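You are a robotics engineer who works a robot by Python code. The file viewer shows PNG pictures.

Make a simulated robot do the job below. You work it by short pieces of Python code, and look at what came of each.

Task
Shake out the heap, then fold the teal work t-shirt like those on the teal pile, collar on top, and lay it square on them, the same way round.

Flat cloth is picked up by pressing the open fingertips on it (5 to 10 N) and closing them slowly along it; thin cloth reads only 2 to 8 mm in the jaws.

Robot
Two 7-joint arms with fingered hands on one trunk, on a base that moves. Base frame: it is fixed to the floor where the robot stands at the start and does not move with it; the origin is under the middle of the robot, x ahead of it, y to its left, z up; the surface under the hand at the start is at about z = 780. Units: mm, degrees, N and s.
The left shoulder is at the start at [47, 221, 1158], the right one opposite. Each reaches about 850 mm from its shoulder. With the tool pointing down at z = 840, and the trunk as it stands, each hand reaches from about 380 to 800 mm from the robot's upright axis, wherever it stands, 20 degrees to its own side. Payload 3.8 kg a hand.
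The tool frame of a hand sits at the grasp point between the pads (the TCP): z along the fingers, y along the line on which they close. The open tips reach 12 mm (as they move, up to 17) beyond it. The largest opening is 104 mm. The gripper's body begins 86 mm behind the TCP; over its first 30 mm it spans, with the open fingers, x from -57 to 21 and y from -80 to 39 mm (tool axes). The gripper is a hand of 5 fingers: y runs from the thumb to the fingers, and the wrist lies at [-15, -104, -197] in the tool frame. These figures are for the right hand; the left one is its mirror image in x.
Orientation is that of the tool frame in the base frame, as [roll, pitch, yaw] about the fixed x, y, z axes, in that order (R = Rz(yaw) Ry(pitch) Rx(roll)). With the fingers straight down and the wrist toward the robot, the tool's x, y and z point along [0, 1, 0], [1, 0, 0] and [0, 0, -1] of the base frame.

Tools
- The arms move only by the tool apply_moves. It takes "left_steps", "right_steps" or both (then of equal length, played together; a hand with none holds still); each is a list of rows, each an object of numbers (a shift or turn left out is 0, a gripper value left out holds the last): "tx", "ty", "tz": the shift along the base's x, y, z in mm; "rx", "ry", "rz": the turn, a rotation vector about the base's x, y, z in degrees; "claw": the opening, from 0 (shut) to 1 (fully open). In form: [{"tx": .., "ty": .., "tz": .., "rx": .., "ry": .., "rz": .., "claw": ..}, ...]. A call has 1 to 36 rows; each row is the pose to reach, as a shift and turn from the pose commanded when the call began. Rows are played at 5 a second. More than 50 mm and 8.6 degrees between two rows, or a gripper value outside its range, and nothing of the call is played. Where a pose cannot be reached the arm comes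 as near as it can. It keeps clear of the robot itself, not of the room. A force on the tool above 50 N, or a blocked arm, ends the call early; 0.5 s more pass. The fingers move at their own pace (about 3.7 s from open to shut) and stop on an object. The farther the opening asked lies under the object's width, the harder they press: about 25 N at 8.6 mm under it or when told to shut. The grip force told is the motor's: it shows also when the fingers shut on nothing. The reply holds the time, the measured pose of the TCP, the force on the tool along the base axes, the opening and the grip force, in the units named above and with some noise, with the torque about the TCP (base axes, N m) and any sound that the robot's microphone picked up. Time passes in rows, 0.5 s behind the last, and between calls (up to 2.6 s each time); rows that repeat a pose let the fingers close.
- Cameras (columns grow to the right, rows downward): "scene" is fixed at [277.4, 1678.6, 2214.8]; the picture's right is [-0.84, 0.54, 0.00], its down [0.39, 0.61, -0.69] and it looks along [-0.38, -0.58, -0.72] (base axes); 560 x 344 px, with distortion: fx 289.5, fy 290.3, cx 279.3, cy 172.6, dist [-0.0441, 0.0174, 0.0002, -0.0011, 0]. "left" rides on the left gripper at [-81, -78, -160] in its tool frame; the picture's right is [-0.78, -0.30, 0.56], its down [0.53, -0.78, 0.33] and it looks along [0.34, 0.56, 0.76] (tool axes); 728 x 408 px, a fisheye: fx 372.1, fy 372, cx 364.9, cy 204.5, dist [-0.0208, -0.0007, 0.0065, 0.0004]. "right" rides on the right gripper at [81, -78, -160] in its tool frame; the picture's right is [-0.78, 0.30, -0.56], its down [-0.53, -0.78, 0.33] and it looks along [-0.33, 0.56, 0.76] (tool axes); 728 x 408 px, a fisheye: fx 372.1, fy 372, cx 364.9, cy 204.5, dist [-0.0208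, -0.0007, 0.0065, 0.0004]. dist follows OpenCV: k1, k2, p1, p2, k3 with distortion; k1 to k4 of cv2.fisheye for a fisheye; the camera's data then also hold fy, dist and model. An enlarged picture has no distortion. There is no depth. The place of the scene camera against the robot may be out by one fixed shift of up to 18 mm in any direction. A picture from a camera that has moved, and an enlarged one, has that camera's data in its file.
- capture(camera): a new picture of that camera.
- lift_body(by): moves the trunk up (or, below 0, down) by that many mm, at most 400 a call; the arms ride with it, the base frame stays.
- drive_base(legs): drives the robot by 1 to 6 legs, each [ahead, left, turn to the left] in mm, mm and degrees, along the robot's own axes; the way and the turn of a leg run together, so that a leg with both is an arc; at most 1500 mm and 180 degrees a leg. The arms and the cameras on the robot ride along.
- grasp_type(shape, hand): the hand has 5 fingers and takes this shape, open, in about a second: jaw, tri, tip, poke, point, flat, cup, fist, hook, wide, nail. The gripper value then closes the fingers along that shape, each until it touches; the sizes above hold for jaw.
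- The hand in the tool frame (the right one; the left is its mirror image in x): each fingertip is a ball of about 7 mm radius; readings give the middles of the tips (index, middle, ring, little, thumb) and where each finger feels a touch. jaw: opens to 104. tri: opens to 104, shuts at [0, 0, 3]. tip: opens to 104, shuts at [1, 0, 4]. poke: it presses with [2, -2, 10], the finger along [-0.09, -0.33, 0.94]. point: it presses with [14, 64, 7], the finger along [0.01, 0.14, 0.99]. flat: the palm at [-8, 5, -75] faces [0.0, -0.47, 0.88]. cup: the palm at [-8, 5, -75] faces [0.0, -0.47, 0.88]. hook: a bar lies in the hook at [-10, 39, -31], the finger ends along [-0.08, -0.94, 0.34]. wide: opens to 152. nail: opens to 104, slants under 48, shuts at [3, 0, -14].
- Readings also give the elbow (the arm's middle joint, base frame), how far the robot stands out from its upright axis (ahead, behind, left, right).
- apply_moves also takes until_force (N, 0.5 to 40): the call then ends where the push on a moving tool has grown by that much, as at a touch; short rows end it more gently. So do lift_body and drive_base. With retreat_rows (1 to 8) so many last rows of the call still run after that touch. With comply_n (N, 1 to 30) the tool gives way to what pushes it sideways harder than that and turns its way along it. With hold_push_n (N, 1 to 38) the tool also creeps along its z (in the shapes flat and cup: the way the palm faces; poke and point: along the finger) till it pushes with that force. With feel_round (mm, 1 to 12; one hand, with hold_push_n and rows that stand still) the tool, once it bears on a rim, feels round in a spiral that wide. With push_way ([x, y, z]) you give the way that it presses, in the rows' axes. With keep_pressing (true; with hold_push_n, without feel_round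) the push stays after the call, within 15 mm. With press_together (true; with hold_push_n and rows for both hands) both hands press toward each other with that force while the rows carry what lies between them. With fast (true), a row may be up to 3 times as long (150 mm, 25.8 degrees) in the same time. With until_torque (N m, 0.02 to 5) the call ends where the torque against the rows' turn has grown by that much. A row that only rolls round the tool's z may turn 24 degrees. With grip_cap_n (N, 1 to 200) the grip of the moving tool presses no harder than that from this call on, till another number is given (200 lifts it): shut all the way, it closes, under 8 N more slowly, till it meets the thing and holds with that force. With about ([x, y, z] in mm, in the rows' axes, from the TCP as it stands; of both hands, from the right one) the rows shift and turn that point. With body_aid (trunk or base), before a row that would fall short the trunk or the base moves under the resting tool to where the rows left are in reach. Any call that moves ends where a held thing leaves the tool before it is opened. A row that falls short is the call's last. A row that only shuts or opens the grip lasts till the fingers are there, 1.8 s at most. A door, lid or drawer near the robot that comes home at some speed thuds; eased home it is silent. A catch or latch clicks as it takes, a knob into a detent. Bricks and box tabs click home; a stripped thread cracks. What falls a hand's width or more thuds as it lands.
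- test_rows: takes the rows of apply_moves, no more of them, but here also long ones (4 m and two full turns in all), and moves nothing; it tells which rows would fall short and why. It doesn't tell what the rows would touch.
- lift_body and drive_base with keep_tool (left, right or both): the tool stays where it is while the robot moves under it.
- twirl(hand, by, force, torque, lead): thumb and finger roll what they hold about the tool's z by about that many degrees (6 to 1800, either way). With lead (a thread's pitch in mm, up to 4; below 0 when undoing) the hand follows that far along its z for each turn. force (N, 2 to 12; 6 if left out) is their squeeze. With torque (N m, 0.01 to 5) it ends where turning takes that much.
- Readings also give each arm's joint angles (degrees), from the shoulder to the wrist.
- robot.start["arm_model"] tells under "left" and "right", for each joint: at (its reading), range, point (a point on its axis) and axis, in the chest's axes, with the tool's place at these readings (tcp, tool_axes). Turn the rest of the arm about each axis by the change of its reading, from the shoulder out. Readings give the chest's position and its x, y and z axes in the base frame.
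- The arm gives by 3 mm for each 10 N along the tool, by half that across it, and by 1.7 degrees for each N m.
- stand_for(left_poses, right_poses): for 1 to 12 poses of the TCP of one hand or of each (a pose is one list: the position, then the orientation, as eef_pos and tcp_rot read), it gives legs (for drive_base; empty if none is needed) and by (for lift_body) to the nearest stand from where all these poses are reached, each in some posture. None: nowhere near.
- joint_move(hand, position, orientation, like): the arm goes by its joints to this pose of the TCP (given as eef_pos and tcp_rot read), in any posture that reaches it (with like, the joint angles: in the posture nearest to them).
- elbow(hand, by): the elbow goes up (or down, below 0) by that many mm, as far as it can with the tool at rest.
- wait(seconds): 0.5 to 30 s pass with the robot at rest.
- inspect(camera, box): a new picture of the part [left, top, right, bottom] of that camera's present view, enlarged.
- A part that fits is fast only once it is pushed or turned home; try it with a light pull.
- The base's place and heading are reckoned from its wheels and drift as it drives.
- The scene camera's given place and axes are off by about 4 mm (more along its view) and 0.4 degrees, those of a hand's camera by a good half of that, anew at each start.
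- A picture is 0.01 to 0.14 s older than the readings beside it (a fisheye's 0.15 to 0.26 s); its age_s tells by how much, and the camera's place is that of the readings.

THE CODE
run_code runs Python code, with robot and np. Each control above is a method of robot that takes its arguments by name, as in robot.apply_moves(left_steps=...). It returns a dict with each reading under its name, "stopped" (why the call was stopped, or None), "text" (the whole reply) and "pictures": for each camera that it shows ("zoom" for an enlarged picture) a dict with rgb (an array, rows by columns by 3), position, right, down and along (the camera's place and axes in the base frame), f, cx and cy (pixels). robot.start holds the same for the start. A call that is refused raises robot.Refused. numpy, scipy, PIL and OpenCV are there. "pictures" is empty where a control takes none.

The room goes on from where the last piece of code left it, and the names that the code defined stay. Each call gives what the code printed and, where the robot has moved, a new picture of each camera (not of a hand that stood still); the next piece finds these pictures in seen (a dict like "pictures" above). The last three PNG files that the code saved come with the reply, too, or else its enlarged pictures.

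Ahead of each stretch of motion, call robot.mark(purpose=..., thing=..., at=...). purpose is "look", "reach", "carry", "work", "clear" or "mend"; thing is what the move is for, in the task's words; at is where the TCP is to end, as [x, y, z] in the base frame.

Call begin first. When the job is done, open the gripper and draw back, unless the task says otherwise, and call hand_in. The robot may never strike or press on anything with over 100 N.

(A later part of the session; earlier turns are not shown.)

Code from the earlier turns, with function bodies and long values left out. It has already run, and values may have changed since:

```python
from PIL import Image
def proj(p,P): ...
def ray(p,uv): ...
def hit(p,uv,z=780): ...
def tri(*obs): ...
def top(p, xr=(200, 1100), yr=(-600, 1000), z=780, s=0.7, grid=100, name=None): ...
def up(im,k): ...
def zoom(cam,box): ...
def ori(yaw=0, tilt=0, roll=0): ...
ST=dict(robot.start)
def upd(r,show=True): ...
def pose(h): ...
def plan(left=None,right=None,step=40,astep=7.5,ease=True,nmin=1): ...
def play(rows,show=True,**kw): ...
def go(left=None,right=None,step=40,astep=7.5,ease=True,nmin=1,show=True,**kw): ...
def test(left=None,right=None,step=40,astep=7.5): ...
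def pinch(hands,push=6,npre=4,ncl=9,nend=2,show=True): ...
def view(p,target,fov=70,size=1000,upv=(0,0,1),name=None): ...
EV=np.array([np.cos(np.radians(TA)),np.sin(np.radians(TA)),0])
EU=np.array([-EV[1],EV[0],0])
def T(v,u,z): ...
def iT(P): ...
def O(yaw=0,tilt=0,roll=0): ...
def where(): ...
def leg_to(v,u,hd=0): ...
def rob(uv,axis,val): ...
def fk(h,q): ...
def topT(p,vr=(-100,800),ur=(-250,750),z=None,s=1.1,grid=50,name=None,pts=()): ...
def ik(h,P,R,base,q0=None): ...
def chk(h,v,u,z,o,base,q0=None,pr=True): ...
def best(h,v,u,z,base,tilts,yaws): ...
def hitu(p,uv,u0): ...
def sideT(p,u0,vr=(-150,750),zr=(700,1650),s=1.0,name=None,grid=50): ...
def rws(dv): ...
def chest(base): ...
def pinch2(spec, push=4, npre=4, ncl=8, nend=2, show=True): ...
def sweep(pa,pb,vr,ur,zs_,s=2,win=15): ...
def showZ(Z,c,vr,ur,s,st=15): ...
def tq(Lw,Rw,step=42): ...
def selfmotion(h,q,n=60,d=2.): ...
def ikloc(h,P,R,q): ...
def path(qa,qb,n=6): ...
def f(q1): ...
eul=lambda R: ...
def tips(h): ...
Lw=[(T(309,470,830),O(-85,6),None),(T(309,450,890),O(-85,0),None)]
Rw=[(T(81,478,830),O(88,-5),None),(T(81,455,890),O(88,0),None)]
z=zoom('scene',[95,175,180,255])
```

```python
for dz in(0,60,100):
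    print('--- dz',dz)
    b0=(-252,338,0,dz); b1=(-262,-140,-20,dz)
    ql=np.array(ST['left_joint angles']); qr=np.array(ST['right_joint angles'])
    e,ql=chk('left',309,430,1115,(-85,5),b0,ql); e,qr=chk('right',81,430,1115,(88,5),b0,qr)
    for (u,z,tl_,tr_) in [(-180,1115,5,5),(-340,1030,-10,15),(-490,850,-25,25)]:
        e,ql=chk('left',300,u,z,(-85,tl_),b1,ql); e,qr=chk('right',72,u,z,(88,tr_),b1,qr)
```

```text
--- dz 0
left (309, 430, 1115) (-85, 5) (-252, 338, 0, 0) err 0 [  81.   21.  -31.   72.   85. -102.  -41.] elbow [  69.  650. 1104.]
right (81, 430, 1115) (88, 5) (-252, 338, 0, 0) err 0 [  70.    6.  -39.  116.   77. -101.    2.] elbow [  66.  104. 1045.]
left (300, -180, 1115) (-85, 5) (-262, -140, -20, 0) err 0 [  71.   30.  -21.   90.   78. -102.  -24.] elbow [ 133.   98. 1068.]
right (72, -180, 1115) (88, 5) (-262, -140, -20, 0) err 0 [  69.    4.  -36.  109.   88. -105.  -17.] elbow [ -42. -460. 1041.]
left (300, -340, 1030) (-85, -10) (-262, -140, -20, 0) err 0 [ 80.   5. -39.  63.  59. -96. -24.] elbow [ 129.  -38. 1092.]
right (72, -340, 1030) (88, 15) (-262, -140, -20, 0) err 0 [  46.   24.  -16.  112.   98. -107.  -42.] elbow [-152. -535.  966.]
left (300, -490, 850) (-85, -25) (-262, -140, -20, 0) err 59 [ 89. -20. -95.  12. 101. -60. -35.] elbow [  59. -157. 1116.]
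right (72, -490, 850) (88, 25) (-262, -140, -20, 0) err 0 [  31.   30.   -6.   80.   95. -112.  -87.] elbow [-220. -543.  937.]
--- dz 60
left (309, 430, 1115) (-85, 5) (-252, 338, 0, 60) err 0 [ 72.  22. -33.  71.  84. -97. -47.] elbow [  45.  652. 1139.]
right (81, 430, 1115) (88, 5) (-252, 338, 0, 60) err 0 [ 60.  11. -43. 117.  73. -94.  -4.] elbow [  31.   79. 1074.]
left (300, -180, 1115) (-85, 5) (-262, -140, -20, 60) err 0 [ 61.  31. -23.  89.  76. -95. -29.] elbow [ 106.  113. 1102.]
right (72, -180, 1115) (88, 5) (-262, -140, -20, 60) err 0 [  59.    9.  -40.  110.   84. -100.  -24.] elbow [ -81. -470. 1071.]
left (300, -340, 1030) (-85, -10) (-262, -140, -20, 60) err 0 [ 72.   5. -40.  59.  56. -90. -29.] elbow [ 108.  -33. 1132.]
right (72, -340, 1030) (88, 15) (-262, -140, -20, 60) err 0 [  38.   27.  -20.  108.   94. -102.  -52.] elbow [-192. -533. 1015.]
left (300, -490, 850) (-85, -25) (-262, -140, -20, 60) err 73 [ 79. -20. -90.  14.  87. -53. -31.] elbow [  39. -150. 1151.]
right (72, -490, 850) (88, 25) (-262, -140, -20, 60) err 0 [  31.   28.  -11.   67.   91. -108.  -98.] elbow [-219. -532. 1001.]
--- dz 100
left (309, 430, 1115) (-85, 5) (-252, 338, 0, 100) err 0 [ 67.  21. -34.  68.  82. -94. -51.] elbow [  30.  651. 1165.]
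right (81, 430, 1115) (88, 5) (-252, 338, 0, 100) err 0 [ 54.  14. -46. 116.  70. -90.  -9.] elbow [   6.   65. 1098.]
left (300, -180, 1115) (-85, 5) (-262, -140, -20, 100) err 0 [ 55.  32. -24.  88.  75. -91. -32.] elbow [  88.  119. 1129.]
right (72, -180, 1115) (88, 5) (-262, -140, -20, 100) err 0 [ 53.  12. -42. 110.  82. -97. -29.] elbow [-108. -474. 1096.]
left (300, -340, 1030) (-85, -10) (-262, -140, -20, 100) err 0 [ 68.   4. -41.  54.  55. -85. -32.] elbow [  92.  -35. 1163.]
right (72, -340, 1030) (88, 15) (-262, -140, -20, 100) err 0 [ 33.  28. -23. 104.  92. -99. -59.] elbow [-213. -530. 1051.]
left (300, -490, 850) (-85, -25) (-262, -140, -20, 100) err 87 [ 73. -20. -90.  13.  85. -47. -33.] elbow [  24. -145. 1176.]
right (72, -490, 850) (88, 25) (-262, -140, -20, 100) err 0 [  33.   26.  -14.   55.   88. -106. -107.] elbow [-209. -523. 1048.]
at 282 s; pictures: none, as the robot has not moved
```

```python
for b1 in [(-264,-190,-26,0),(-262,-220,-22,0),(-268,-200,-32,0),(-258,-250,-18,0)]:
    print('---',b1)
    ql=np.array(ST['left_joint angles']); qr=np.array(ST['right_joint angles'])
    for (u,z,tl_,tr_) in [(-180,1115,5,5),(-490,850,-25,25),(-540,850,-25,25)]:
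        e,ql=chk('left',300,u,z,(-85,tl_),b1,ql); e,qr=chk('right',72,u,z,(88,tr_),b1,qr)
```

```text
--- (-264, -190, -26, 0)
left (300, -180, 1115) (-85, 5) (-264, -190, -26, 0) err 0 [ 68.  55. -24.  97.  96. -94. -24.] elbow [ 127.  125. 1093.]
right (72, -180, 1115) (88, 5) (-264, -190, -26, 0) err 0 [  72.   -8.  -42.  101.   83. -102.  -18.] elbow [ -51. -472. 1054.]
left (300, -490, 850) (-85, -25) (-264, -190, -26, 0) err 15 [ 83. -17. -32.  12.  34. -74. -37.] elbow [  75. -222. 1116.]
right (72, -490, 850) (88, 25) (-264, -190, -26, 0) err 0 [  36.   25.  -18.   82.   95. -106.  -83.] elbow [-232. -579.  934.]
left (300, -540, 850) (-85, -25) (-264, -190, -26, 0) err 40 [ 83. -20. -34.  12.  34. -69. -34.] elbow [  64. -232. 1116.]
right (72, -540, 850) (88, 25) (-264, -190, -26, 0) err 0 [  40.   25.  -14.   73.   93. -112.  -89.] elbow [-219. -588.  947.]
--- (-262, -220, -22, 0)
left (300, -180, 1115) (-85, 5) (-262, -220, -22, 0) err 0 [ 69.  52. -24.  95.  96. -96. -27.] elbow [ 113.  107. 1090.]
right (72, -180, 1115) (88, 5) (-262, -220, -22, 0) err 0 [  72.   -8.  -43.  103.   80. -101.  -14.] elbow [ -30. -486. 1054.]
left (300, -490, 850) (-85, -25) (-262, -220, -22, 0) err 10 [ 83. -20. -24.  12.  26. -76. -40.] elbow [  71. -236. 1115.]
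right (72, -490, 850) (88, 25) (-262, -220, -22, 0) err 0 [  29.   28.  -15.   91.   97. -101.  -79.] elbow [-238. -611.  926.]
left (300, -540, 850) (-85, -25) (-262, -220, -22, 0) err 34 [ 86. -20. -61.  12.  62. -68. -34.] elbow [  61. -246. 1117.]
right (72, -540, 850) (88, 25) (-262, -220, -22, 0) err 0 [  31.   27.   -9.   84.   94. -109.  -84.] elbow [-226. -612.  930.]
--- (-268, -200, -32, 0)
left (300, -180, 1115) (-85, 5) (-268, -200, -32, 0) err 0 [ 62.  72. -23. 101. 106. -87. -26.] elbow [ 117.  144. 1121.]
right (72, -180, 1115) (88, 5) (-268, -200, -32, 0) err 0 [  73.  -16.  -44.   94.   82. -102.  -22.] elbow [ -73. -466. 1063.]
left (300, -490, 850) (-85, -25) (-268, -200, -32, 0) err 0 [ 78.  -6. -37.  26.  39. -82. -33.] elbow [ 102. -225. 1083.]
right (72, -490, 850) (88, 25) (-268, -200, -32, 0) err 0 [  42.   18.  -24.   76.   92. -107.  -85.] elbow [-232. -574.  940.]
left (300, -540, 850) (-85, -25) (-268, -200, -32, 0) err 21 [ 84. -14. -32.  12.  34. -73. -34.] elbow [  80. -256. 1116.]
right (72, -540, 850) (88, 25) (-268, -200, -32, 0) err 0 [  46.   18.  -20.   66.   90. -112.  -91.] elbow [-219. -584.  956.]
--- (-258, -250, -18, 0)
left (300, -180, 1115) (-85, 5) (-258, -250, -18, 0) err 0 [ 70.  49. -24.  93.  95. -98. -30.] elbow [ 101.   89. 1088.]
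right (72, -180, 1115) (88, 5) (-258, -250, -18, 0) err 0 [  72.   -8.  -44.  104.   78. -100.  -10.] elbow [  -8. -499. 1054.]
left (300, -490, 850) (-85, -25) (-258, -250, -18, 0) err 5 [ 84. -20. -45.  12.  47. -76. -40.] elbow [  70. -250. 1116.]
right (72, -490, 850) (88, 25) (-258, -250, -18, 0) err 0 [ 22.  32. -13. 100.  98. -96. -76.] elbow [-242. -645.  922.]
left (300, -540, 850) (-85, -25) (-258, -250, -18, 0) err 30 [ 89. -20. -90.  12.  94. -67. -37.] elbow [  64. -256. 1118.]
right (72, -540, 850) (88, 25) (-258, -250, -18, 0) err 0 [  23.   30.   -6.   93.   96. -105.  -80.] elbow [-233. -640.  920.]
at 282 s; pictures: none, as the robot has not moved
```

```python
Lw=[(T(307,405,1000),O(-85,2),None),(T(304,325,1112),O(-85,5),None)]; Rw=[(T(79,405,1000),O(88,2),None),(T(76,325,1112),O(88,5),None)]
if tq(Lw,Rw,30):
    go(Lw,Rw,step=30); where()
    up(zoom('left',[260,60,728,408])['rgb'],1).save('a.png')
    up(zoom('right',[130,110,500,408])['rgb'],1).save('b.png')
    z=zoom('scene',[85,150,180,245]); up(z['rgb'],2).save('c.png')
```

```text
11 ['every row is in reach']
t 284.6 stopped: None
  left [544.9, 362.4, 1112.7] [175.2, 0.1, 12.6] F [0.2, -0.1, -1.8] w 12.9 g 24.5
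  right [319.2, 331.6, 1111.5] [174.9, 0.0, -174.5] F [0.4, 0.5, -0.7] w 1.6 g 25.1
  | left joints allow a turn about the tool's z of: [40.0, -170.0] | right joints allow a turn about the tool's z of: [200.0, -170.0]
base v,u,hd [-252.5  337.7] 0.40000000000000036 chest z 1162.0 | L [ 304.   325.5 1112.7] R [  76.2  324.4 1111.5]
at 286 s; pictures: scene, right, left, a.png, b.png, c.png
```

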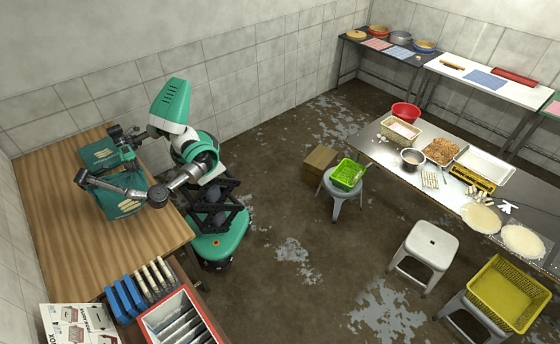

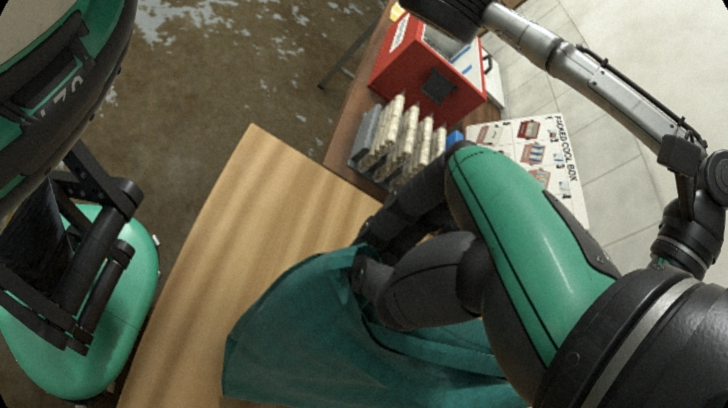

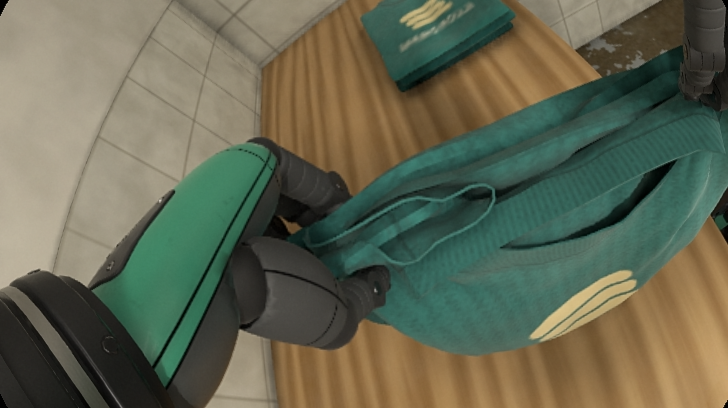

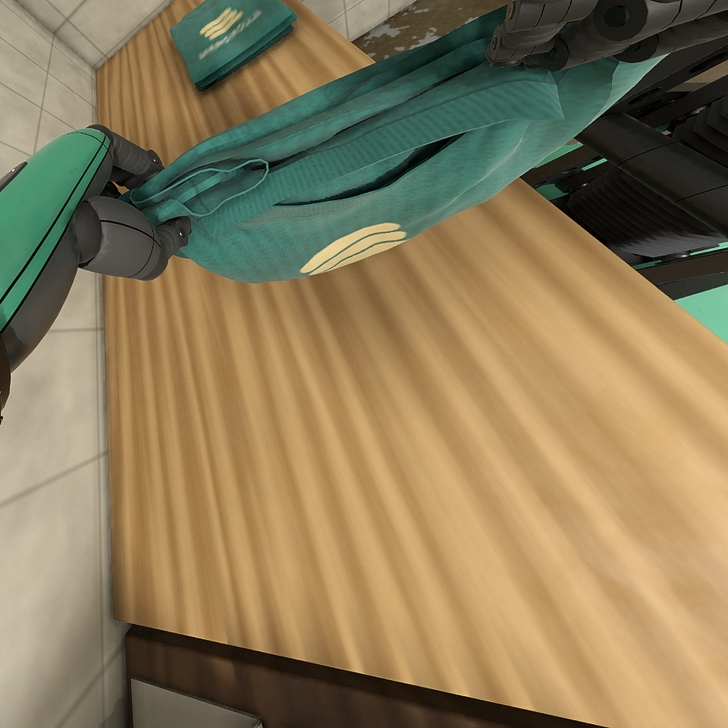

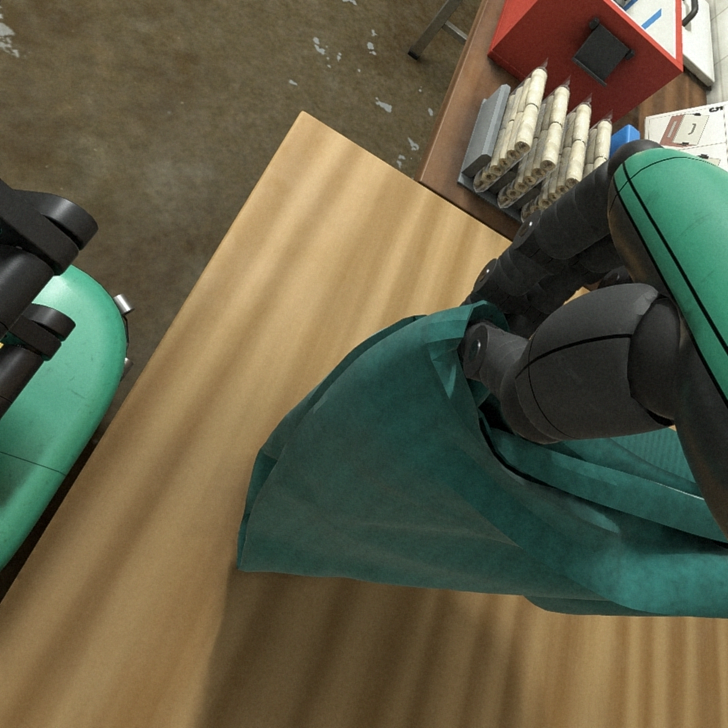

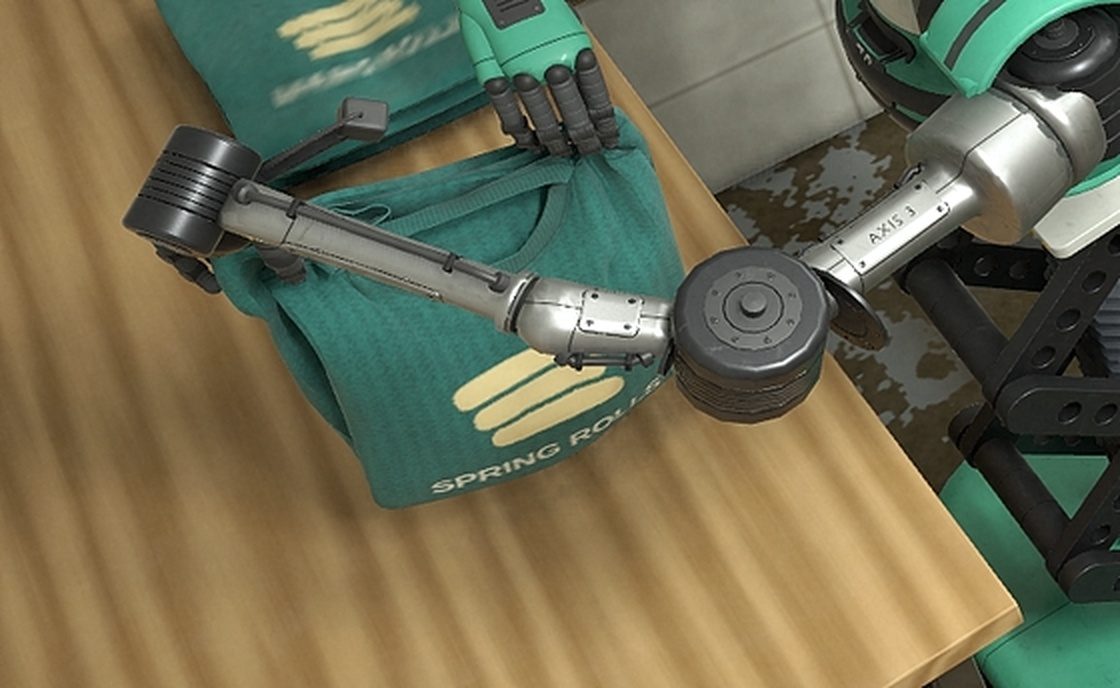

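```python
zs=z; zr=zoom('right',[130,110,500,408])
def hitu(p,uv,u):
    w=ray(p,uv); o=iT(p['position']); d=np.array([w@EV,w@EU,w[2]]); return o+d*(u-o[1])/d[1]
def hitv(p,uv,v):
    w=ray(p,uv); o=iT(p['position']); d=np.array([w@EV,w@EU,w[2]]); return o+d*(v-o[0])/d[0]
for u in(325,345,365):
    print(u,'far bottom',hitu(zs,(380/2,505/2),u),'mid bottom',hitu(zs,(560/2,468/2),u),'S',hitu(zs,(440/2,487/2),u),'logo top',hitu(zs,(460/2,395/2),u))
for v in(40,50,60): print(v,hitv(zr,(238,568),v))
```

```text
325 far bottom [349.8 325.  859.1] mid bottom [229.7 325.  799.5] S [309.  325.  845.7] logo top [261.4 325.  925.5]
345 far bottom [347.7 345.  879.4] mid bottom [229.4 345.  820.6] S [307.5 345.  866.1] logo top [260.6 345.  944.7]
365 far bottom [345.7 365.  899.6] mid bottom [229.1 365.  841.7] S [306.1 365.  886.6] logo top [259.9 365.  964. ]
40 [  40.   247.4 1078.5]
50 [  50.   249.7 1040. ]
60 [  60.   252.1 1001.4]
at 287 s; pictures: 381_zoom.png
```

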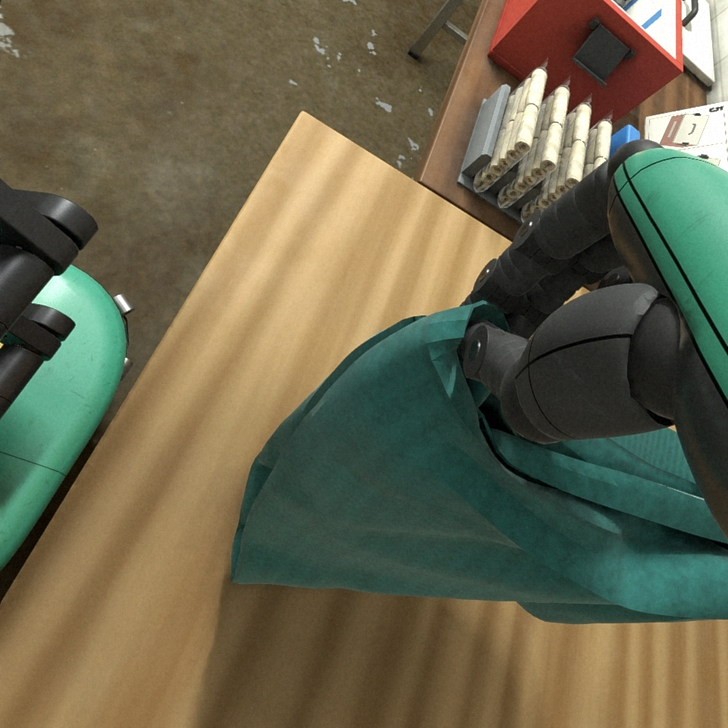

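```python
zs=zoom('scene',[85,150,180,245]); up(zs['rgb'],2).save('a.png')
pr=robot.capture(camera='right')['pictures']['right']
zr=zoom('right',[130,110,560,408]); up(zr['rgb'],1).save('b.png')
sideT(zs,335,vr=(-50,450),zr=(750,1200),s=2,name='c.png')
print(iT(pr['position']),iT(robot.capture(camera='left')['pictures']['left']['position']))
```

```text
[  -7.9  236.  1263. ] [ 216.3  409.9 1263.8]
at 287 s; pictures: a.png, b.png, c.png
```

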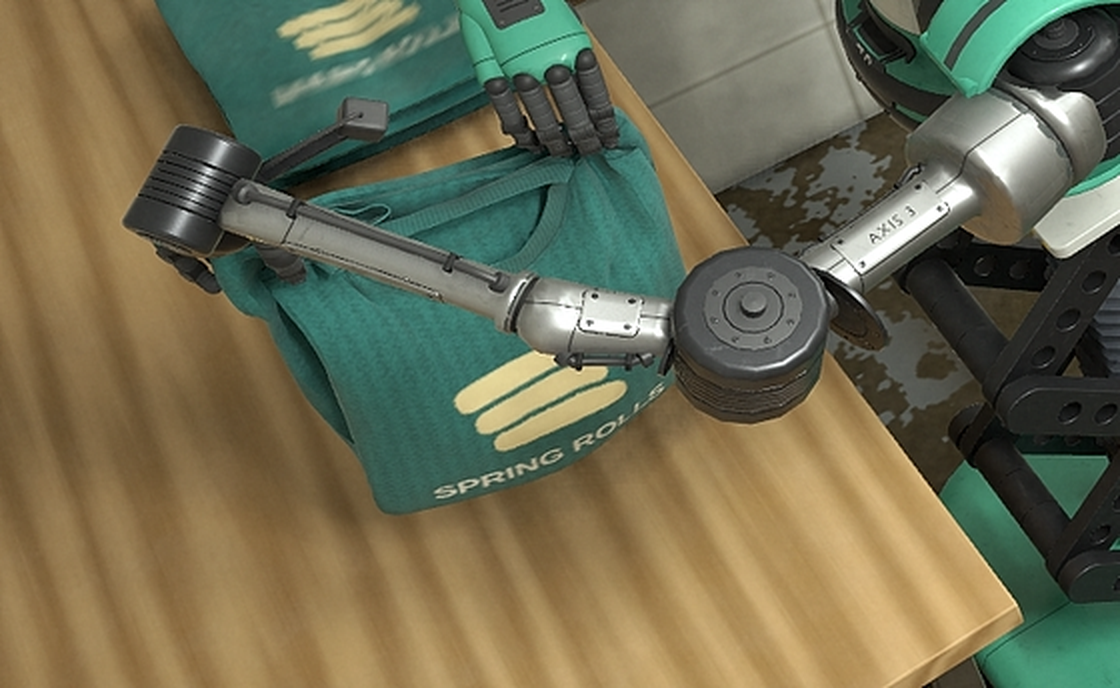

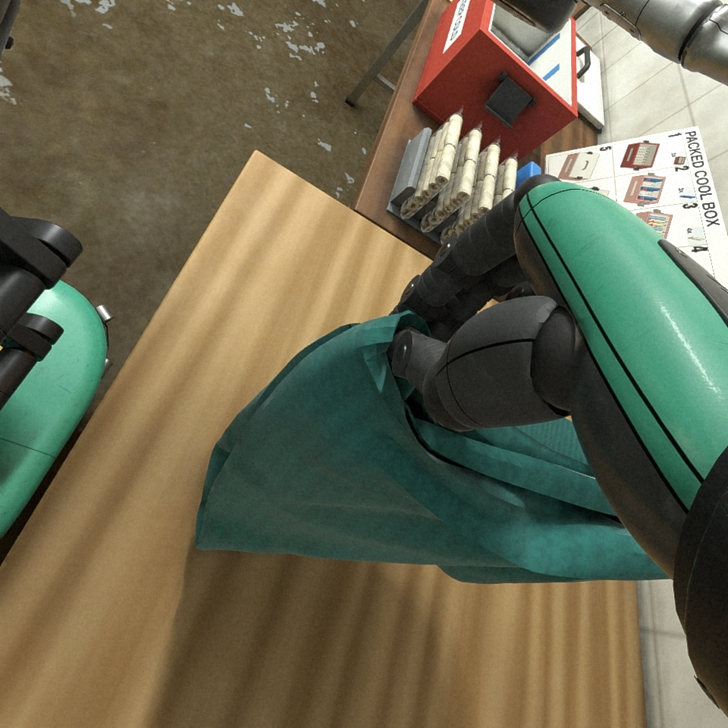

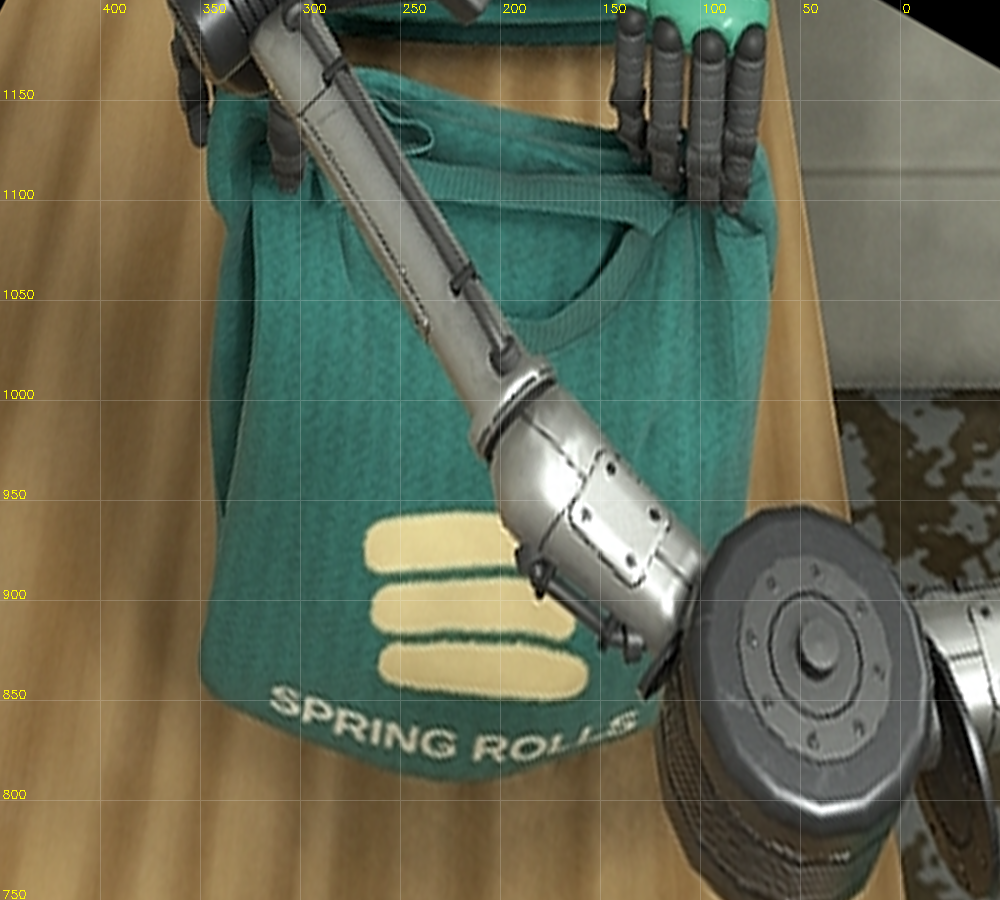

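```python
robot.mark(purpose='carry',thing='folded t-shirt to the teal pile',at=list(T(292,-200,1085)))
go([(T(300,325,1085),O(-85,3),None)],[(T(71,325,1085),O(88,6),None)],step=14)
upd(robot.drive_base(legs=[leg_to(-260,-185,0)])); where()
z=zoom('scene',[62,105,160,200]); up(z['rgb'],2).save('a.png')
up(zoom('right',[130,110,560,408])['rgb'],1).save('b.png')
up(zoom('left',[260,60,728,408])['rgb'],1).save('c.png')
```

```text
t 288.2 stopped: None
  left [540.7, 360.9, 1084.7] [176.9, 0.1, 12.5] F [0.2, 0.0, -1.6] w 12.5 g 24.7
  right [313.5, 332.2, 1084.9] [173.9, 0.2, -174.5] F [0.2, 0.4, -0.5] w 1.6 g 25.4
  | left joints allow a turn about the tool's z of: [50.0, -180.0] | right joints allow a turn about the tool's z of: [200.0, -170.0]
t 292.0 stopped: None
  left [597.8, -157.7, 1084.5] [176.9, 0.1, 12.1] F [0.1, -0.1, -2.0] w 12.5 g 25.8
  right [370.0, -185.0, 1084.7] [173.9, 0.2, -174.9] F [0.3, 0.3, -0.5] w 1.6 g 25.2
base v,u,hd [-265.2 -179.1] -0.20000000000000018 chest z 1162.0 | L [ 288.5 -197.  1084.5] R [  59.1 -194.4 1084.7]
at 292 s; pictures: scene, right, left, a.png, b.png, c.png
```

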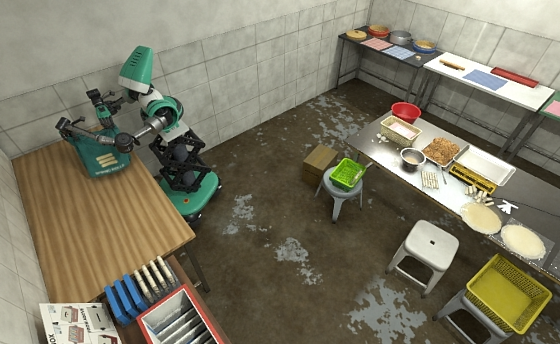

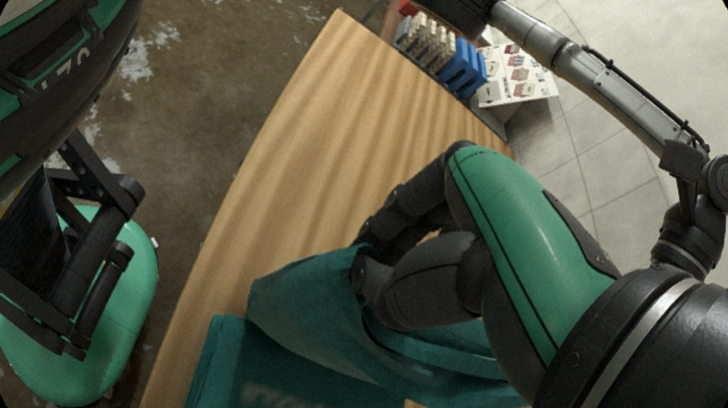

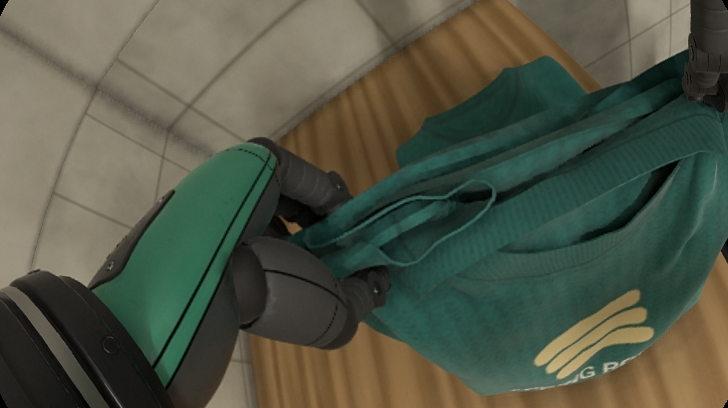

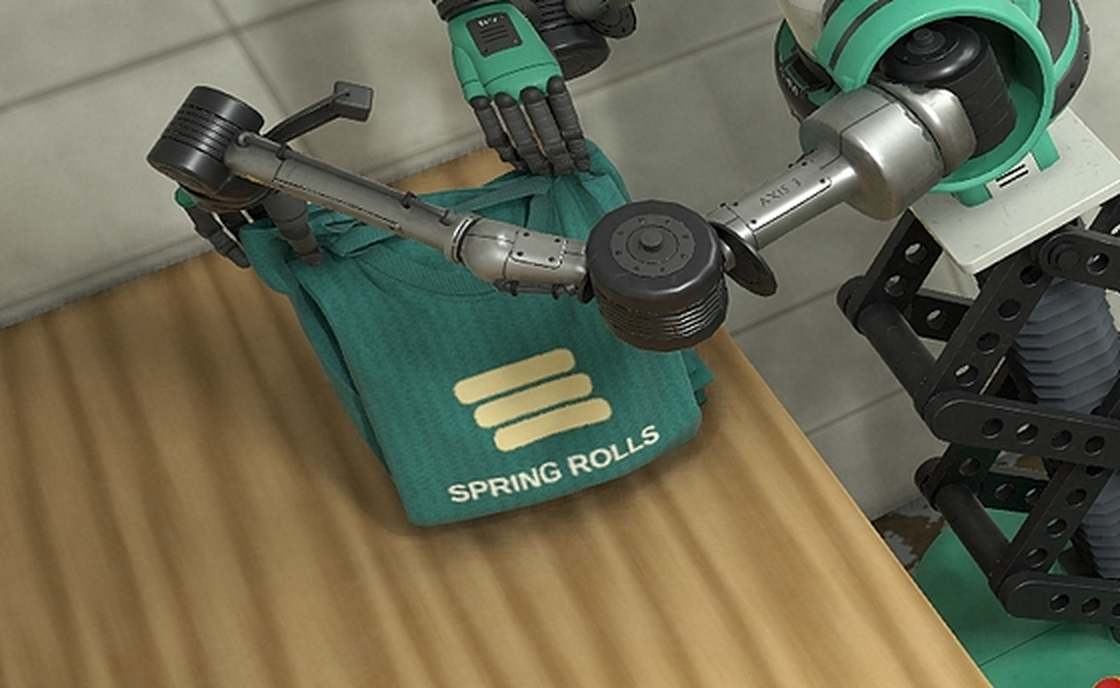

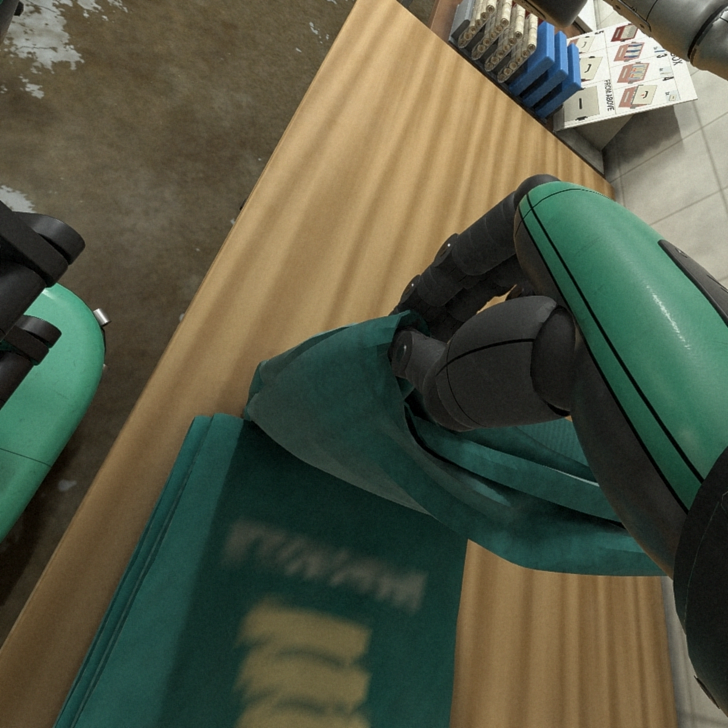

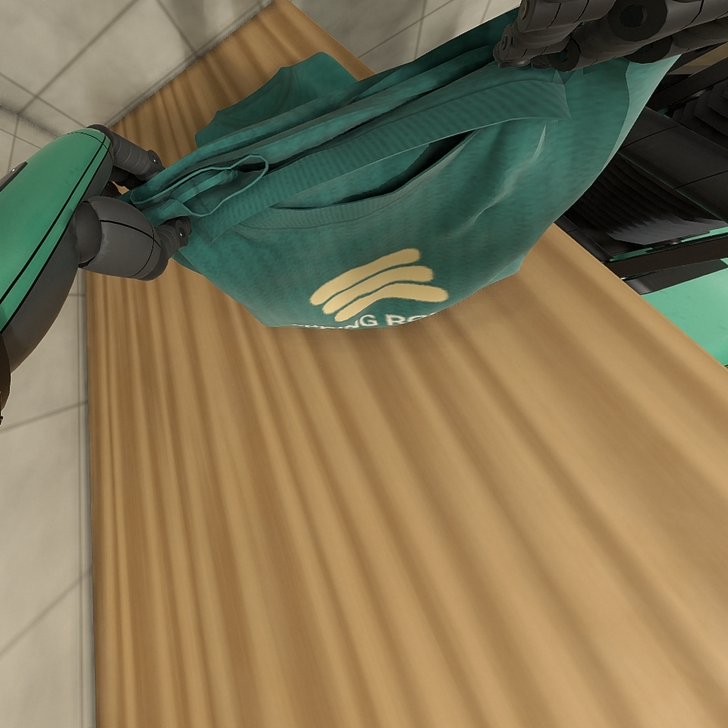

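```python
pr=robot.capture(camera='right')['pictures']['right']; pl=robot.capture(camera='left')['pictures']['left']
zr=zoom('right',[130,200,460,408]); zl=zoom('left',[340,0,660,260])
a=topT(zr,(-25,400),(-600,-50),z=820,s=1.3,grid=25)
b=topT(zl,(-25,400),(-600,-50),z=820,s=1.3,grid=25)
Image.fromarray(np.hstack([a,b])).save('a.png')
topT(z,(-25,400),(-400,-50),z=815,s=2,grid=25,name='b.png')
topT(pl,(-25,400),(-400,-50),z=815,s=2,grid=25,name='c.png')
```

```text
at 292 s; pictures: a.png, b.png, c.png
```

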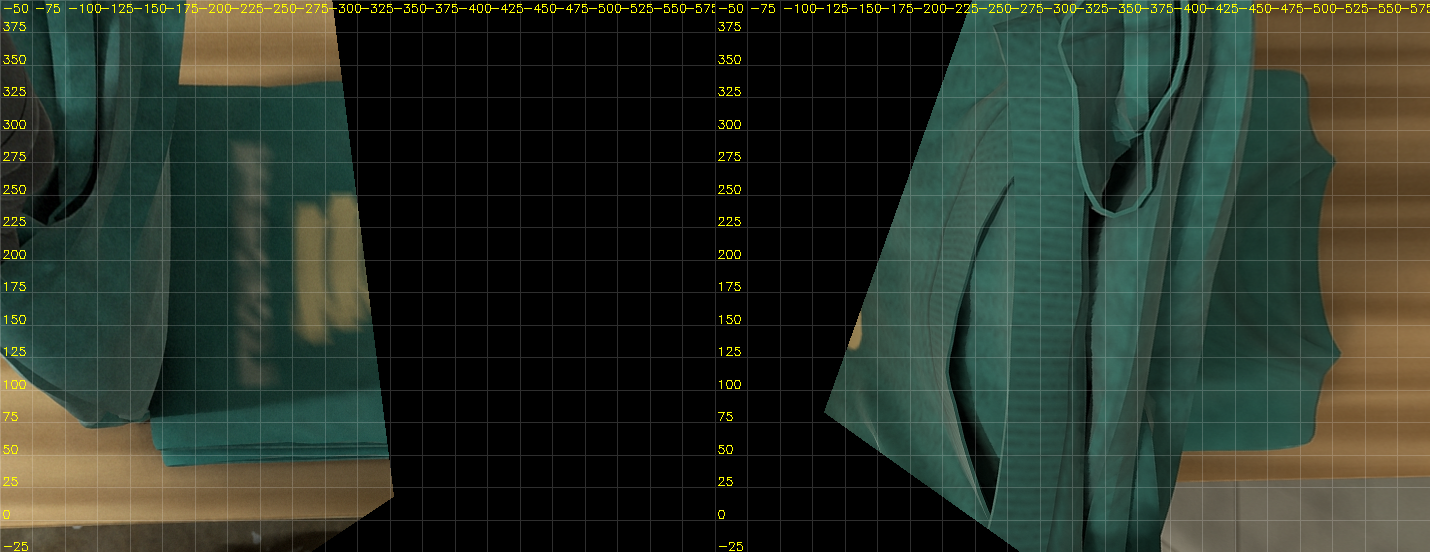

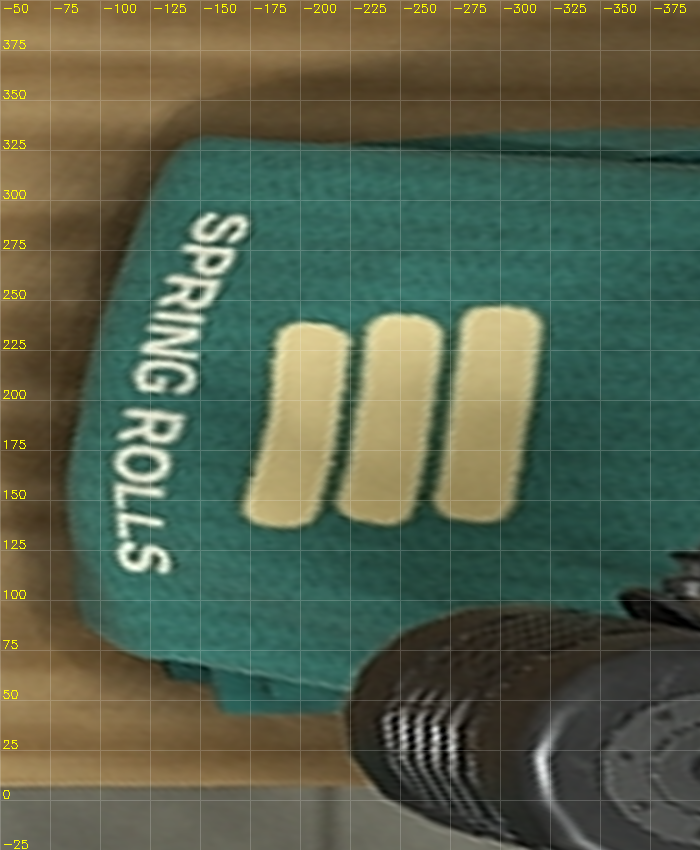

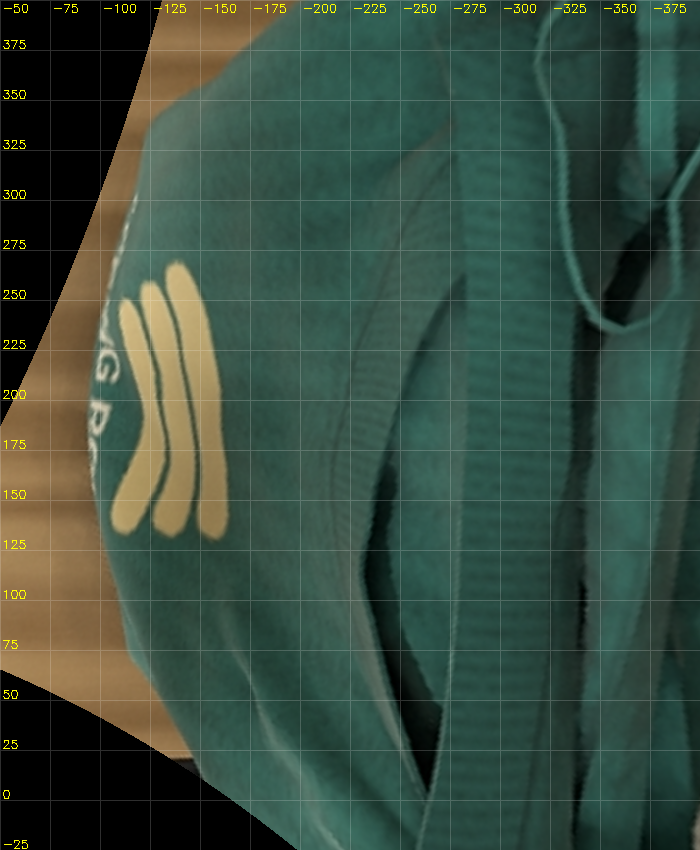

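```python
zz=zoom('scene',[75,110,125,150])
im=topT(zz,(0,380),(-330,-100),z=1082,s=2.5,grid=25,pts=[t[:2] for t in tips('left')+tips('right')],name='a.png')
print(np.round(tips('left')),np.round(tips('right')))
```

```text
[[ 283. -214. 1081.]
 [ 300. -211. 1082.]
 [ 317. -205. 1084.]
 [ 333. -204. 1097.]
 [ 285. -195. 1085.]] [[  58. -183. 1082.]
 [  72. -188. 1082.]
 [  88. -193. 1085.]
 [ 102. -193. 1097.]
 [  59. -193. 1086.]]
at 292 s; pictures: a.png
```

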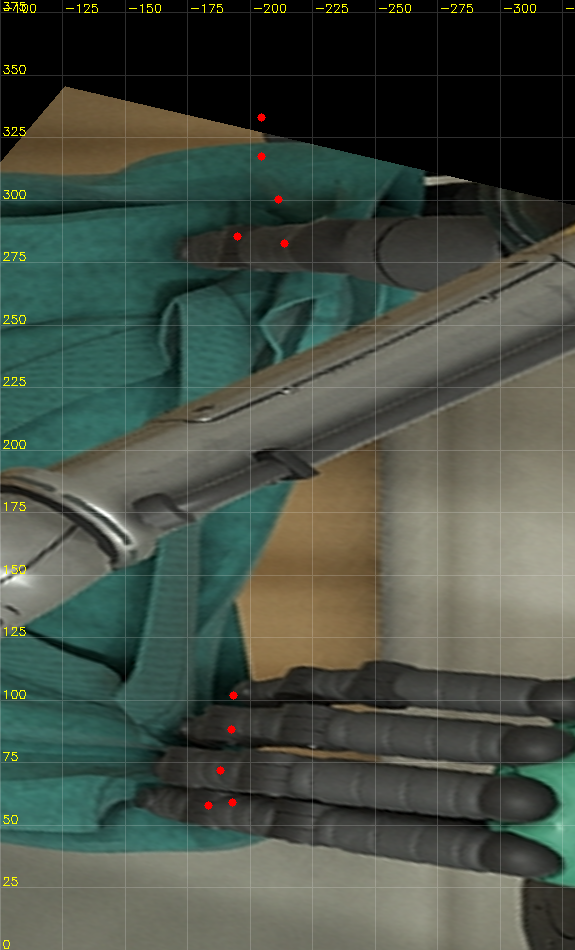

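```python
robot.mark(purpose='carry',thing='folded t-shirt: lay it square on the teal pile',at=list(T(293,-455,858)))
upd(robot.drive_base(legs=[leg_to(-268,-205,-26)],keep_tool='both')); where()
Lw=[(T(283,-290,1040),O(-85,-4),None),(T(287,-370,962),O(-85,-12),None),(T(292,-428,895),O(-84,-18),None),(T(294,-458,862),O(-83,-22),None)]
Rw=[(T(54,-290,1040),O(88,12),None),(T(58,-370,962),O(88,18),None),(T(63,-428,895),O(88,23),None),(T(65,-458,862),O(88,26),None)]
tq(Lw,Rw,28)
for h in('left','right'): print(h,ST[h+'_joint angles'],iT(ST[h+'_elbow']))
```

```text
t 296.7 stopped: None
  left [598.5, -165.1, 1084.8] [177.0, -0.1, 10.8] F [0.1, 0.0, -1.9] w 12.5 g 25.7
  right [370.6, -188.4, 1084.4] [174.1, 0.3, -176.1] F [0.2, 0.4, -0.6] w 1.6 g 24.7
base v,u,hd [-264.1 -205.3] -27.0 chest z 1162.3 | L [ 288.3 -204.5 1084.8] R [  59.3 -197.8 1084.4]
14 ['every row is in reach']
left [85.0, 69.8, -55.5, 101.8, 108.8, -77.5, -27.1] [ 110.5  149.9 1147. ]
right [73.3, 0.9, -50.1, 107.3, 87.8, -91.8, -16.7] [ -69.9 -532.6 1055.2]
at 297 s; pictures: scene, right, left
```

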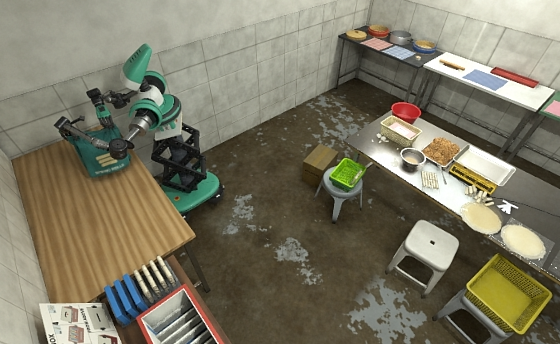

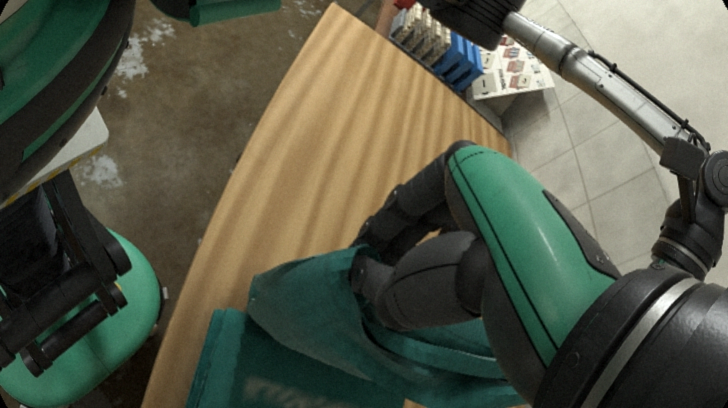

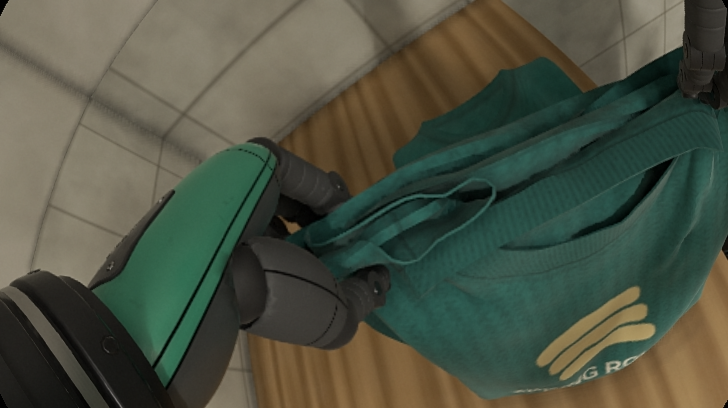

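```python
Lw=[(T(283,-280,1060),O(-85,-3),None),(T(285,-350,1000),O(-85,-10),None)]
Rw=[(T(54,-280,1060),O(88,11),None),(T(56,-350,1000),O(88,16),None)]
go(Lw,Rw,step=24); where()
z=zoom('scene',[62,105,150,190]); up(z['rgb'],2).save('a.png')
topT(z,(-25,400),(-600,-50),z=835,s=1.8,grid=25,name='b.png')
up(zoom('right',[130,110,560,408])['rgb'],1).save('c.png')
```

```text
t 299.2 stopped: None
  left [613.3, -309.8, 999.8] [-170.1, 0.0, 12.5] F [-0.1, 0.1, -1.5] w 10.1 g 24.9
  right [387.0, -340.5, 999.6] [164.0, 0.1, -174.5] F [0.1, 0.5, -0.5] w 1.6 g 24.7
  | left joints allow a turn about the tool's z of: [70.0, -170.0] | right joints allow a turn about the tool's z of: [240.0, -140.0]
base v,u,hd [-264.1 -205.3] -27.0 chest z 1162.8 | L [ 284.1 -349.9  999.8] R [  55.7 -350.8  999.6]
at 300 s; pictures: scene, right, left, a.png, b.png, c.png
```

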